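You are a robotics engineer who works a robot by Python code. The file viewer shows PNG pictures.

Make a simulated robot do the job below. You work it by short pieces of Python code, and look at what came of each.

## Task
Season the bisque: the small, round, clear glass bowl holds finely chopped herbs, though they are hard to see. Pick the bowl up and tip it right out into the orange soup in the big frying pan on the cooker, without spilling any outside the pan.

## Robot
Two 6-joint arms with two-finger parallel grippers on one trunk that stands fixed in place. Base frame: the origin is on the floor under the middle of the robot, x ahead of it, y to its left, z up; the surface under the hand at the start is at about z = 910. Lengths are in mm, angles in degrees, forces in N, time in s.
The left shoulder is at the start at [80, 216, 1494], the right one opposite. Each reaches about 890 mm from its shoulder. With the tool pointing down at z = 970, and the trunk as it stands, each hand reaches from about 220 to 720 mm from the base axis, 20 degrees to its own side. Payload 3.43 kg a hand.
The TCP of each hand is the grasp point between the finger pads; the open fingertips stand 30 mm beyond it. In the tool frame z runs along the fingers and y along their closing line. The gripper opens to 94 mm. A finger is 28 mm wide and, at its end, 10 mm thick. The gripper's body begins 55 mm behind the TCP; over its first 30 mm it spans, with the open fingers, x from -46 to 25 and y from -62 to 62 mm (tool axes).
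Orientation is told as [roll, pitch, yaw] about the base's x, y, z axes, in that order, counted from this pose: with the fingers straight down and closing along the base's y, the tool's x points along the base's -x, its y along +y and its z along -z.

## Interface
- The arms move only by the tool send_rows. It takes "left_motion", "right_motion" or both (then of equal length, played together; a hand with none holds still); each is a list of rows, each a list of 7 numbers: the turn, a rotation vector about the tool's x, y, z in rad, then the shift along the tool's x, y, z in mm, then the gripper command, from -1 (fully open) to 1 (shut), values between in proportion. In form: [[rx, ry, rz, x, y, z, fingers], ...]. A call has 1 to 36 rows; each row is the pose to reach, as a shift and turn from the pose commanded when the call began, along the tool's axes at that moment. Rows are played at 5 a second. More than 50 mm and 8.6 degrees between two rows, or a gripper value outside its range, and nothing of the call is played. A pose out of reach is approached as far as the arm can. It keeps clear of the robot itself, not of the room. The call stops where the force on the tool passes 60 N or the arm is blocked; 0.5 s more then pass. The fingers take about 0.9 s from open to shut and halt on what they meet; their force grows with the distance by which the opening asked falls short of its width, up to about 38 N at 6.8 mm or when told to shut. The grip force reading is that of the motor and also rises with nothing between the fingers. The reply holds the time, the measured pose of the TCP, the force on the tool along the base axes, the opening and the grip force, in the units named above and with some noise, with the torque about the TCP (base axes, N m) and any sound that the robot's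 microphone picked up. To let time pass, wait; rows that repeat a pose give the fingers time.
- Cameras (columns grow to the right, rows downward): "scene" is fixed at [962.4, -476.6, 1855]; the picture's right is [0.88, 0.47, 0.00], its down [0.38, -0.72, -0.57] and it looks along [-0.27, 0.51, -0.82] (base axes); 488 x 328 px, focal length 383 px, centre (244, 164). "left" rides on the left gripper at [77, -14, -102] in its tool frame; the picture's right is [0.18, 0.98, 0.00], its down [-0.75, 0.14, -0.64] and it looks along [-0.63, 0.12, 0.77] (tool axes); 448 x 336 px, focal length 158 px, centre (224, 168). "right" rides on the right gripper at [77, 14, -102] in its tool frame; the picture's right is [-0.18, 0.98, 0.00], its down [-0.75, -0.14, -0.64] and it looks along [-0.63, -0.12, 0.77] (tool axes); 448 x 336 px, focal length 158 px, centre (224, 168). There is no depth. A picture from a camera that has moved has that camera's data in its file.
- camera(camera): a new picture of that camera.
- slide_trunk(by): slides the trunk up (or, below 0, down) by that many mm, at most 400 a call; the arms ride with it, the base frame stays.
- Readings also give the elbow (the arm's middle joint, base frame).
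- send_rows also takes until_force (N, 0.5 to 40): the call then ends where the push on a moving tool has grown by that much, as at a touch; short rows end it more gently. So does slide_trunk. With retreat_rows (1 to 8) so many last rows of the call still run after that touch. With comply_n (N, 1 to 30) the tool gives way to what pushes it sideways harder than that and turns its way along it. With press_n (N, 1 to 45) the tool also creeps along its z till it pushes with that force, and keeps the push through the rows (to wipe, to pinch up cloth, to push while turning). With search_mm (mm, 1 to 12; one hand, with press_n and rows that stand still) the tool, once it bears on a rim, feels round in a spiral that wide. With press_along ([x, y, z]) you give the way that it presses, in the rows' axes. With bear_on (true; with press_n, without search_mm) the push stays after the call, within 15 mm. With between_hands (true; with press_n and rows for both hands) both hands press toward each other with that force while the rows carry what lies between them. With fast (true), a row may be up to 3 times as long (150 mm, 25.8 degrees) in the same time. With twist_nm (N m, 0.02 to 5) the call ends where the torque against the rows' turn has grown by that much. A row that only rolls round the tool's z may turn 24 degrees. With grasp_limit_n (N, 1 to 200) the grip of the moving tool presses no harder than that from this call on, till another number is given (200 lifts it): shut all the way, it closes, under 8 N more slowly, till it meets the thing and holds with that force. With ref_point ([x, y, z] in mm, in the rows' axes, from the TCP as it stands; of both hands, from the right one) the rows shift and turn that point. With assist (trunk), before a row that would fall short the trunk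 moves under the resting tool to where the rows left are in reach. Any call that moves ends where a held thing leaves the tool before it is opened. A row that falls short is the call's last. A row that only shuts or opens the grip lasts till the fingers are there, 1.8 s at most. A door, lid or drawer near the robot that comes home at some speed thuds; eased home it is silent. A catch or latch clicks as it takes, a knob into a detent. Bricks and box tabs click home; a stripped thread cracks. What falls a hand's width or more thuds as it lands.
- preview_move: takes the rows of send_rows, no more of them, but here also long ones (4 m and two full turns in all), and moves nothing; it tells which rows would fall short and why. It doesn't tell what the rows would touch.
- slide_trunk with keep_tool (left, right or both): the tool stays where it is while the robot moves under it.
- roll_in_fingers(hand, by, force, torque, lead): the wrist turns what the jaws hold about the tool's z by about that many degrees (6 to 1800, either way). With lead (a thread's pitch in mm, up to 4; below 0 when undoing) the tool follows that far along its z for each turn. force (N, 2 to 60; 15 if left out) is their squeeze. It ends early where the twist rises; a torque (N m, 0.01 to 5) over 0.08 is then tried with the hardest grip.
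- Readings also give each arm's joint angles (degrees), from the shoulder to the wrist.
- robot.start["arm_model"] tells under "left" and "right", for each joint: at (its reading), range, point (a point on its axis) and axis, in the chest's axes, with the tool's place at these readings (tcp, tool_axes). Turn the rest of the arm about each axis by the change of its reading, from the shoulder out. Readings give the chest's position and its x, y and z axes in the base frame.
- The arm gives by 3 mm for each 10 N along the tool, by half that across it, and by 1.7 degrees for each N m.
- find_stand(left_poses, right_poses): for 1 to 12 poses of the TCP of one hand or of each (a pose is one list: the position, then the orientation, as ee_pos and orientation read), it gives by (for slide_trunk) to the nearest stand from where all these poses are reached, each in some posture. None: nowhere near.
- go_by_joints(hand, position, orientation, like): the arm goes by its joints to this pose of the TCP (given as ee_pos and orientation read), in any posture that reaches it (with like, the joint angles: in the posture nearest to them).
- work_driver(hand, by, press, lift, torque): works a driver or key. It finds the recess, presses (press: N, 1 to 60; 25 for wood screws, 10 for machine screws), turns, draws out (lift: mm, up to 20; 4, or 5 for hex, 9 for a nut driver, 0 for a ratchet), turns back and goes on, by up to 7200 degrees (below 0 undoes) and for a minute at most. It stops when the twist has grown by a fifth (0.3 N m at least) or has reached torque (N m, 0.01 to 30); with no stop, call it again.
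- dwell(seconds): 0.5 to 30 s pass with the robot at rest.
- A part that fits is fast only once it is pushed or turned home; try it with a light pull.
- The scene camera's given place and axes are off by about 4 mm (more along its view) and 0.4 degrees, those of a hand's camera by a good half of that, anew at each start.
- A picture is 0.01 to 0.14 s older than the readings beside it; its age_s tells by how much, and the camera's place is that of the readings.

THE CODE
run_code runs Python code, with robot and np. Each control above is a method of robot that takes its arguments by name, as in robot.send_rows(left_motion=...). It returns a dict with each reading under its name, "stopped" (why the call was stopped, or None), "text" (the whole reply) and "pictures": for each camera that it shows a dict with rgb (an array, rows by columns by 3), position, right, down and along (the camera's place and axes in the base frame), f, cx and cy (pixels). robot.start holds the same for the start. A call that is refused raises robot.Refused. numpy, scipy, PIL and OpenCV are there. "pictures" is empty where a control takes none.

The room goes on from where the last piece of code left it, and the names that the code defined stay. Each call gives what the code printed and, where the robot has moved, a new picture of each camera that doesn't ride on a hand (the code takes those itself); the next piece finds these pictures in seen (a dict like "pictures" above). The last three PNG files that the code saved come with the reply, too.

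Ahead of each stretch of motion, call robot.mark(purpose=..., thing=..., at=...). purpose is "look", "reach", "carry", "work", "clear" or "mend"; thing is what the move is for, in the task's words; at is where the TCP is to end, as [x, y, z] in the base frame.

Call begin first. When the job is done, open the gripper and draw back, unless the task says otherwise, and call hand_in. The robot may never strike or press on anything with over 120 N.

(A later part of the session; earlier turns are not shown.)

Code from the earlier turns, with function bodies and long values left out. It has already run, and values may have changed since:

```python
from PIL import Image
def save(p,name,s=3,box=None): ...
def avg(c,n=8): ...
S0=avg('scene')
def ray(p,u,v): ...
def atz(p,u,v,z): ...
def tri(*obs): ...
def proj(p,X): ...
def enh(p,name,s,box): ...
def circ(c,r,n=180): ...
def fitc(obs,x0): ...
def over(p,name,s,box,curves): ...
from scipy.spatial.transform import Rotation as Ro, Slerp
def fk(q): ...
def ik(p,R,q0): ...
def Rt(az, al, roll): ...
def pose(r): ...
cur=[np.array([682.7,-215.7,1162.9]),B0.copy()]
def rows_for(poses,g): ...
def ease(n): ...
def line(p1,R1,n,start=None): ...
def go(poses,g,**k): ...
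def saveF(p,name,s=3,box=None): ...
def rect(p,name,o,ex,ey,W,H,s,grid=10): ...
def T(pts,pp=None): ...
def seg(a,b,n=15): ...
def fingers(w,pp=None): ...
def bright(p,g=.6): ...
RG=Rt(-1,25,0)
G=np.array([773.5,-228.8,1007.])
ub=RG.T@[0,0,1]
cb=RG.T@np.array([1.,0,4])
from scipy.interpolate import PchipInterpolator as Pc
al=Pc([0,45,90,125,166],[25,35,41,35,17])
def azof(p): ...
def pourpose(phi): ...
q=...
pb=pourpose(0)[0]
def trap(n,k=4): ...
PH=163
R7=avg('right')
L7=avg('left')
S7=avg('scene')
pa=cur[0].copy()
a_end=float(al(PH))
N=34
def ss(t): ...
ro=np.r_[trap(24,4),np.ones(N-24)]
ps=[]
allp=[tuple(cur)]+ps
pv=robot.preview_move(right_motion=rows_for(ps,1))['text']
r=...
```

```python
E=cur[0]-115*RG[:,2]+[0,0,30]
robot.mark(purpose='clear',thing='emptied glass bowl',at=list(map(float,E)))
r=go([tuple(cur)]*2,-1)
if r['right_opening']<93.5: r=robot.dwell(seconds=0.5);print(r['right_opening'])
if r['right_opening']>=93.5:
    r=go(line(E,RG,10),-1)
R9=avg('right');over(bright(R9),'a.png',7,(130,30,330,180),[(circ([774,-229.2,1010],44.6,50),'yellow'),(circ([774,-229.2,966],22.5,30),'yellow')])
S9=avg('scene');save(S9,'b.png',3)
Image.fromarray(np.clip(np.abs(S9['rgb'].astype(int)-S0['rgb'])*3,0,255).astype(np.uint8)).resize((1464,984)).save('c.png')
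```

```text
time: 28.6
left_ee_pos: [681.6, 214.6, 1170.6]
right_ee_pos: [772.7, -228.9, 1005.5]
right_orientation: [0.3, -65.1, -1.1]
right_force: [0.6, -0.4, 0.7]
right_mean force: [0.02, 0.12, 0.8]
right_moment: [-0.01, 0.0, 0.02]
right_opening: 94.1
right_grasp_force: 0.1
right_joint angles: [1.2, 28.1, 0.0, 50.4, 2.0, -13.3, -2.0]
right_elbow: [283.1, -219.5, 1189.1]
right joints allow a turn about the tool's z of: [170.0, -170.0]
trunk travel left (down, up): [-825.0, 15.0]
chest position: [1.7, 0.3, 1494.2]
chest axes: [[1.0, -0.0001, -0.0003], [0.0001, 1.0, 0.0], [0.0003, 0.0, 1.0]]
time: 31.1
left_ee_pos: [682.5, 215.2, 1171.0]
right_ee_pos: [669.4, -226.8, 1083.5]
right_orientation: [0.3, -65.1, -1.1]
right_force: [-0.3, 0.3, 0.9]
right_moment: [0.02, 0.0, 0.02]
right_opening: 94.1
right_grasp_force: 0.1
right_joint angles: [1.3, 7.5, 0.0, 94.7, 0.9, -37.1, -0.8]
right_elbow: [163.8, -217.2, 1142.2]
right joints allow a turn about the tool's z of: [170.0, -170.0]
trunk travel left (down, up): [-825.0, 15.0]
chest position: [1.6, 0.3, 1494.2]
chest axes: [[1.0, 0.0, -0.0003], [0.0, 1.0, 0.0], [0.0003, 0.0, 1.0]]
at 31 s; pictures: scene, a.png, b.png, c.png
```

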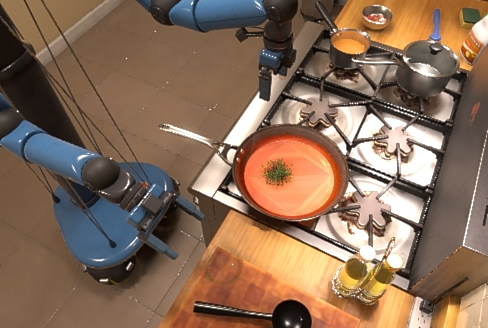

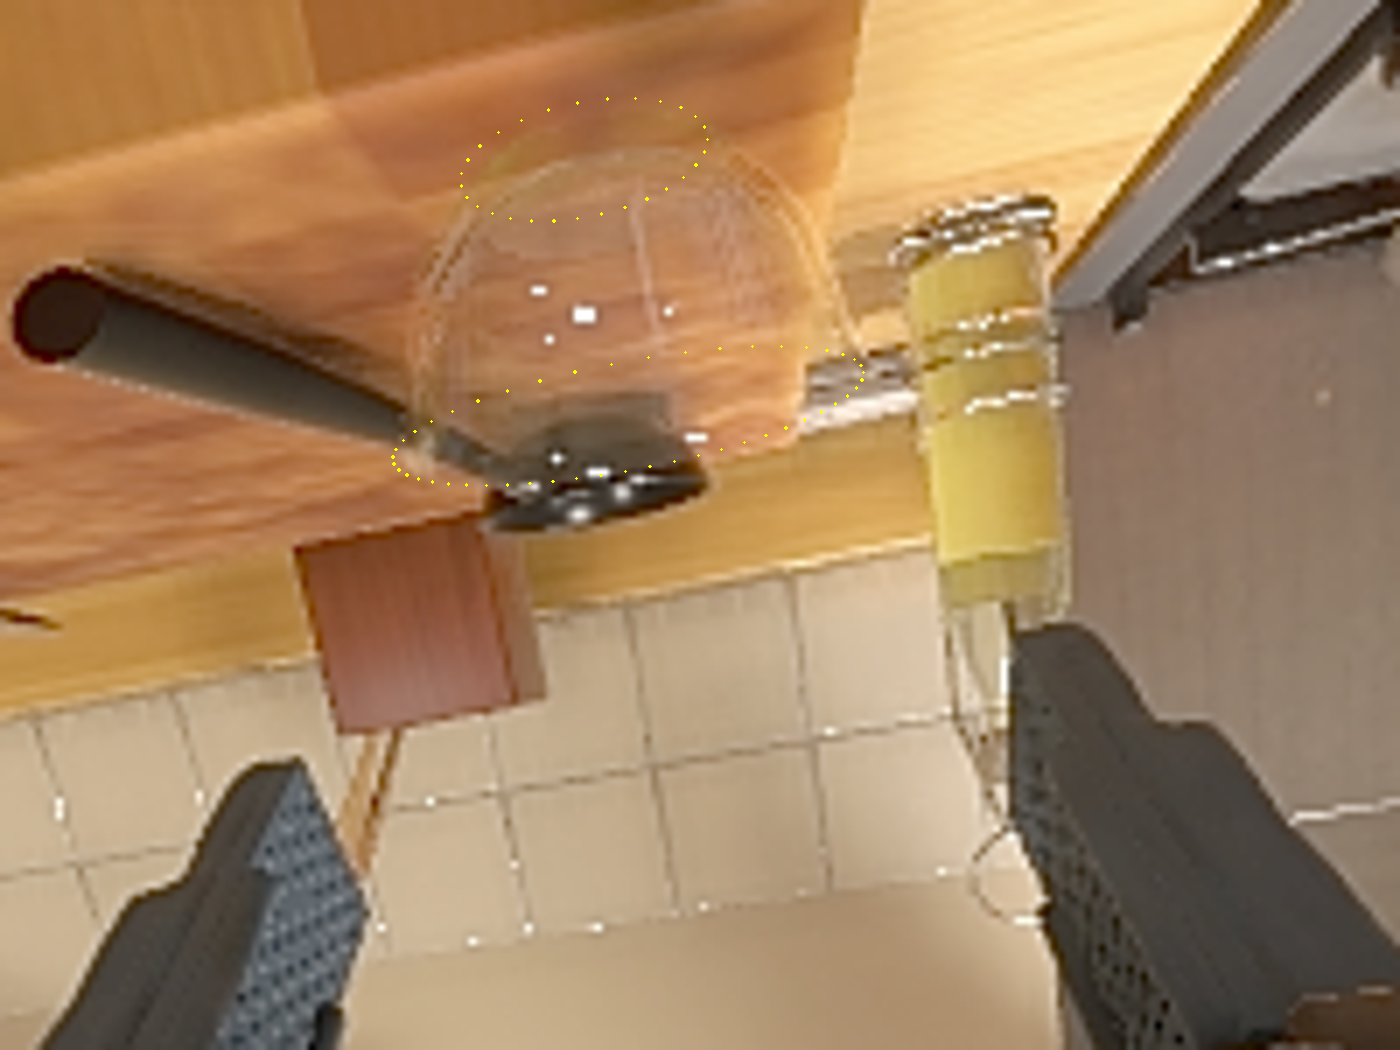

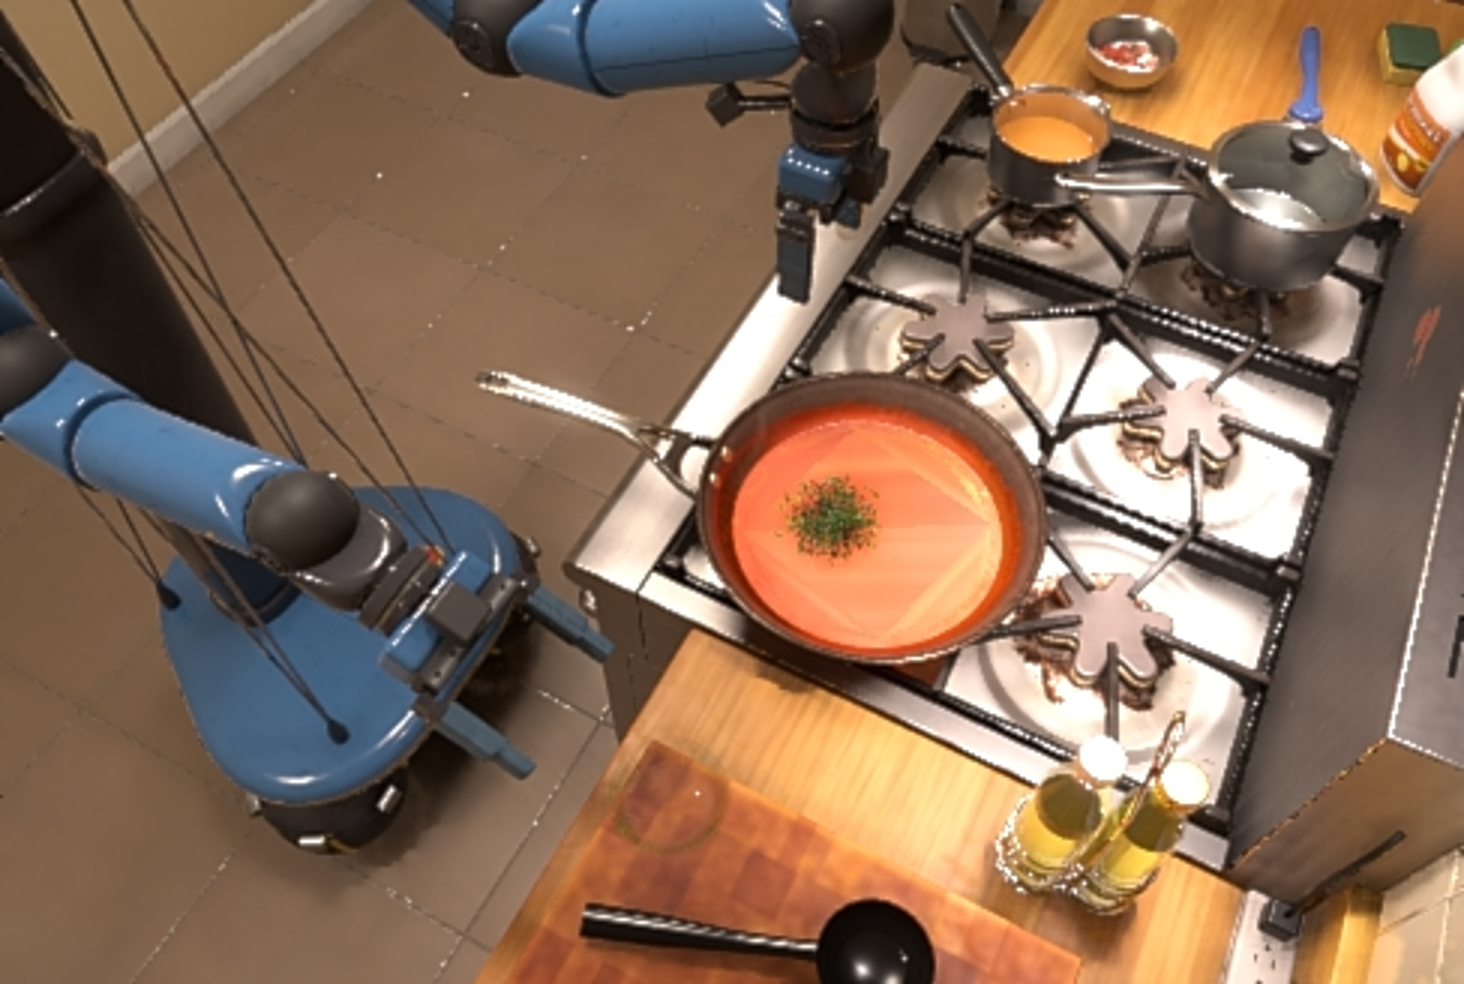

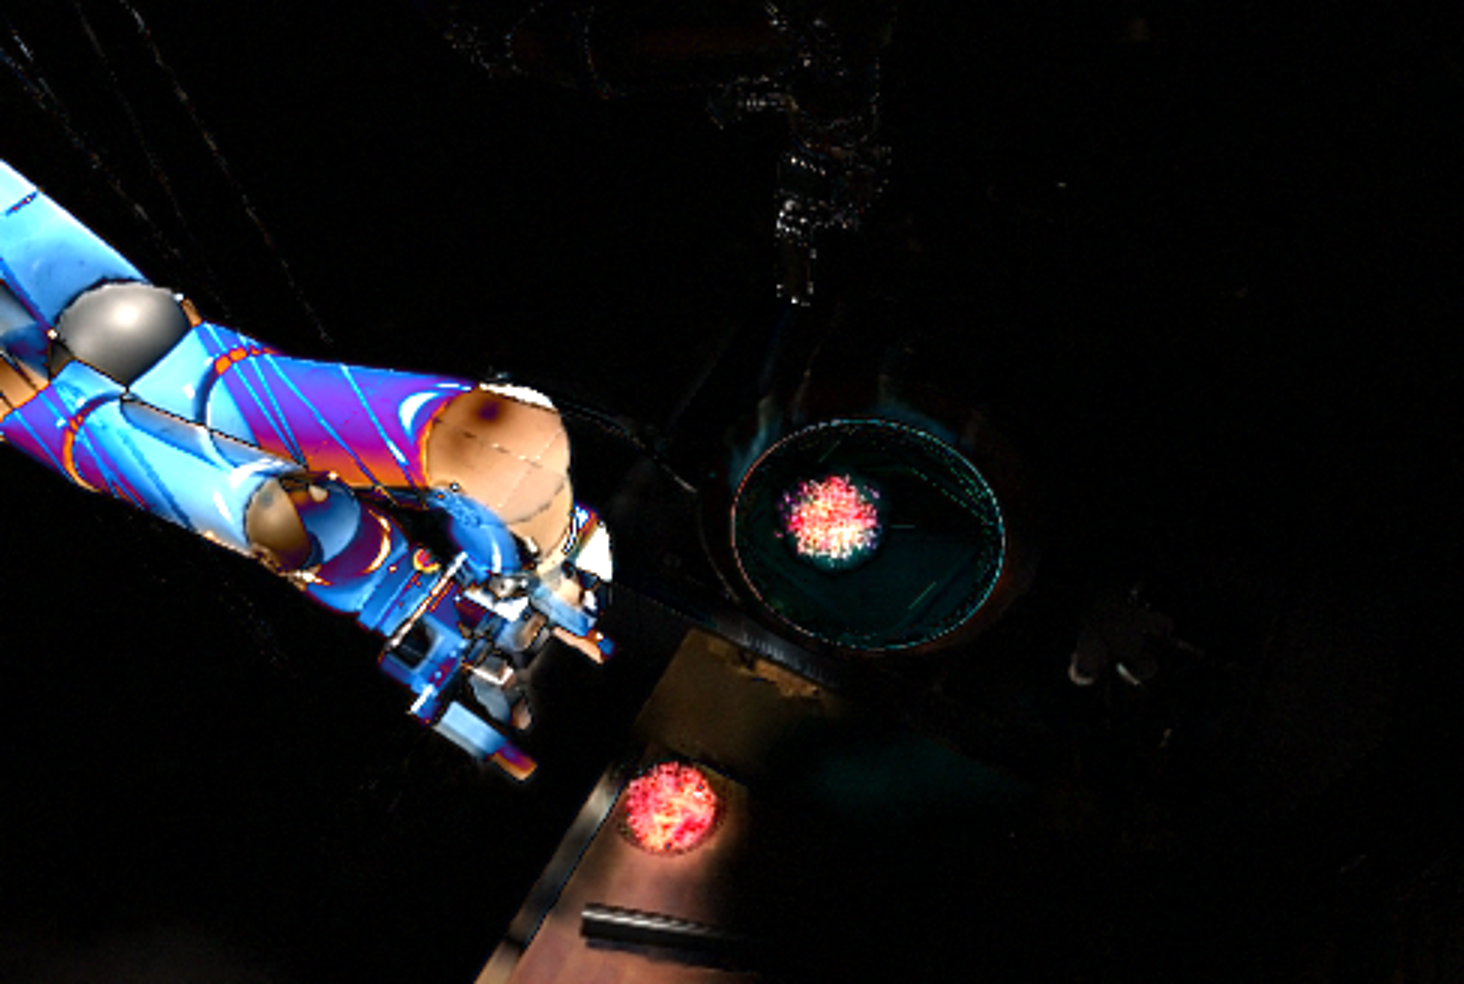

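Request:
hand_in()

```text
Handed in.
```

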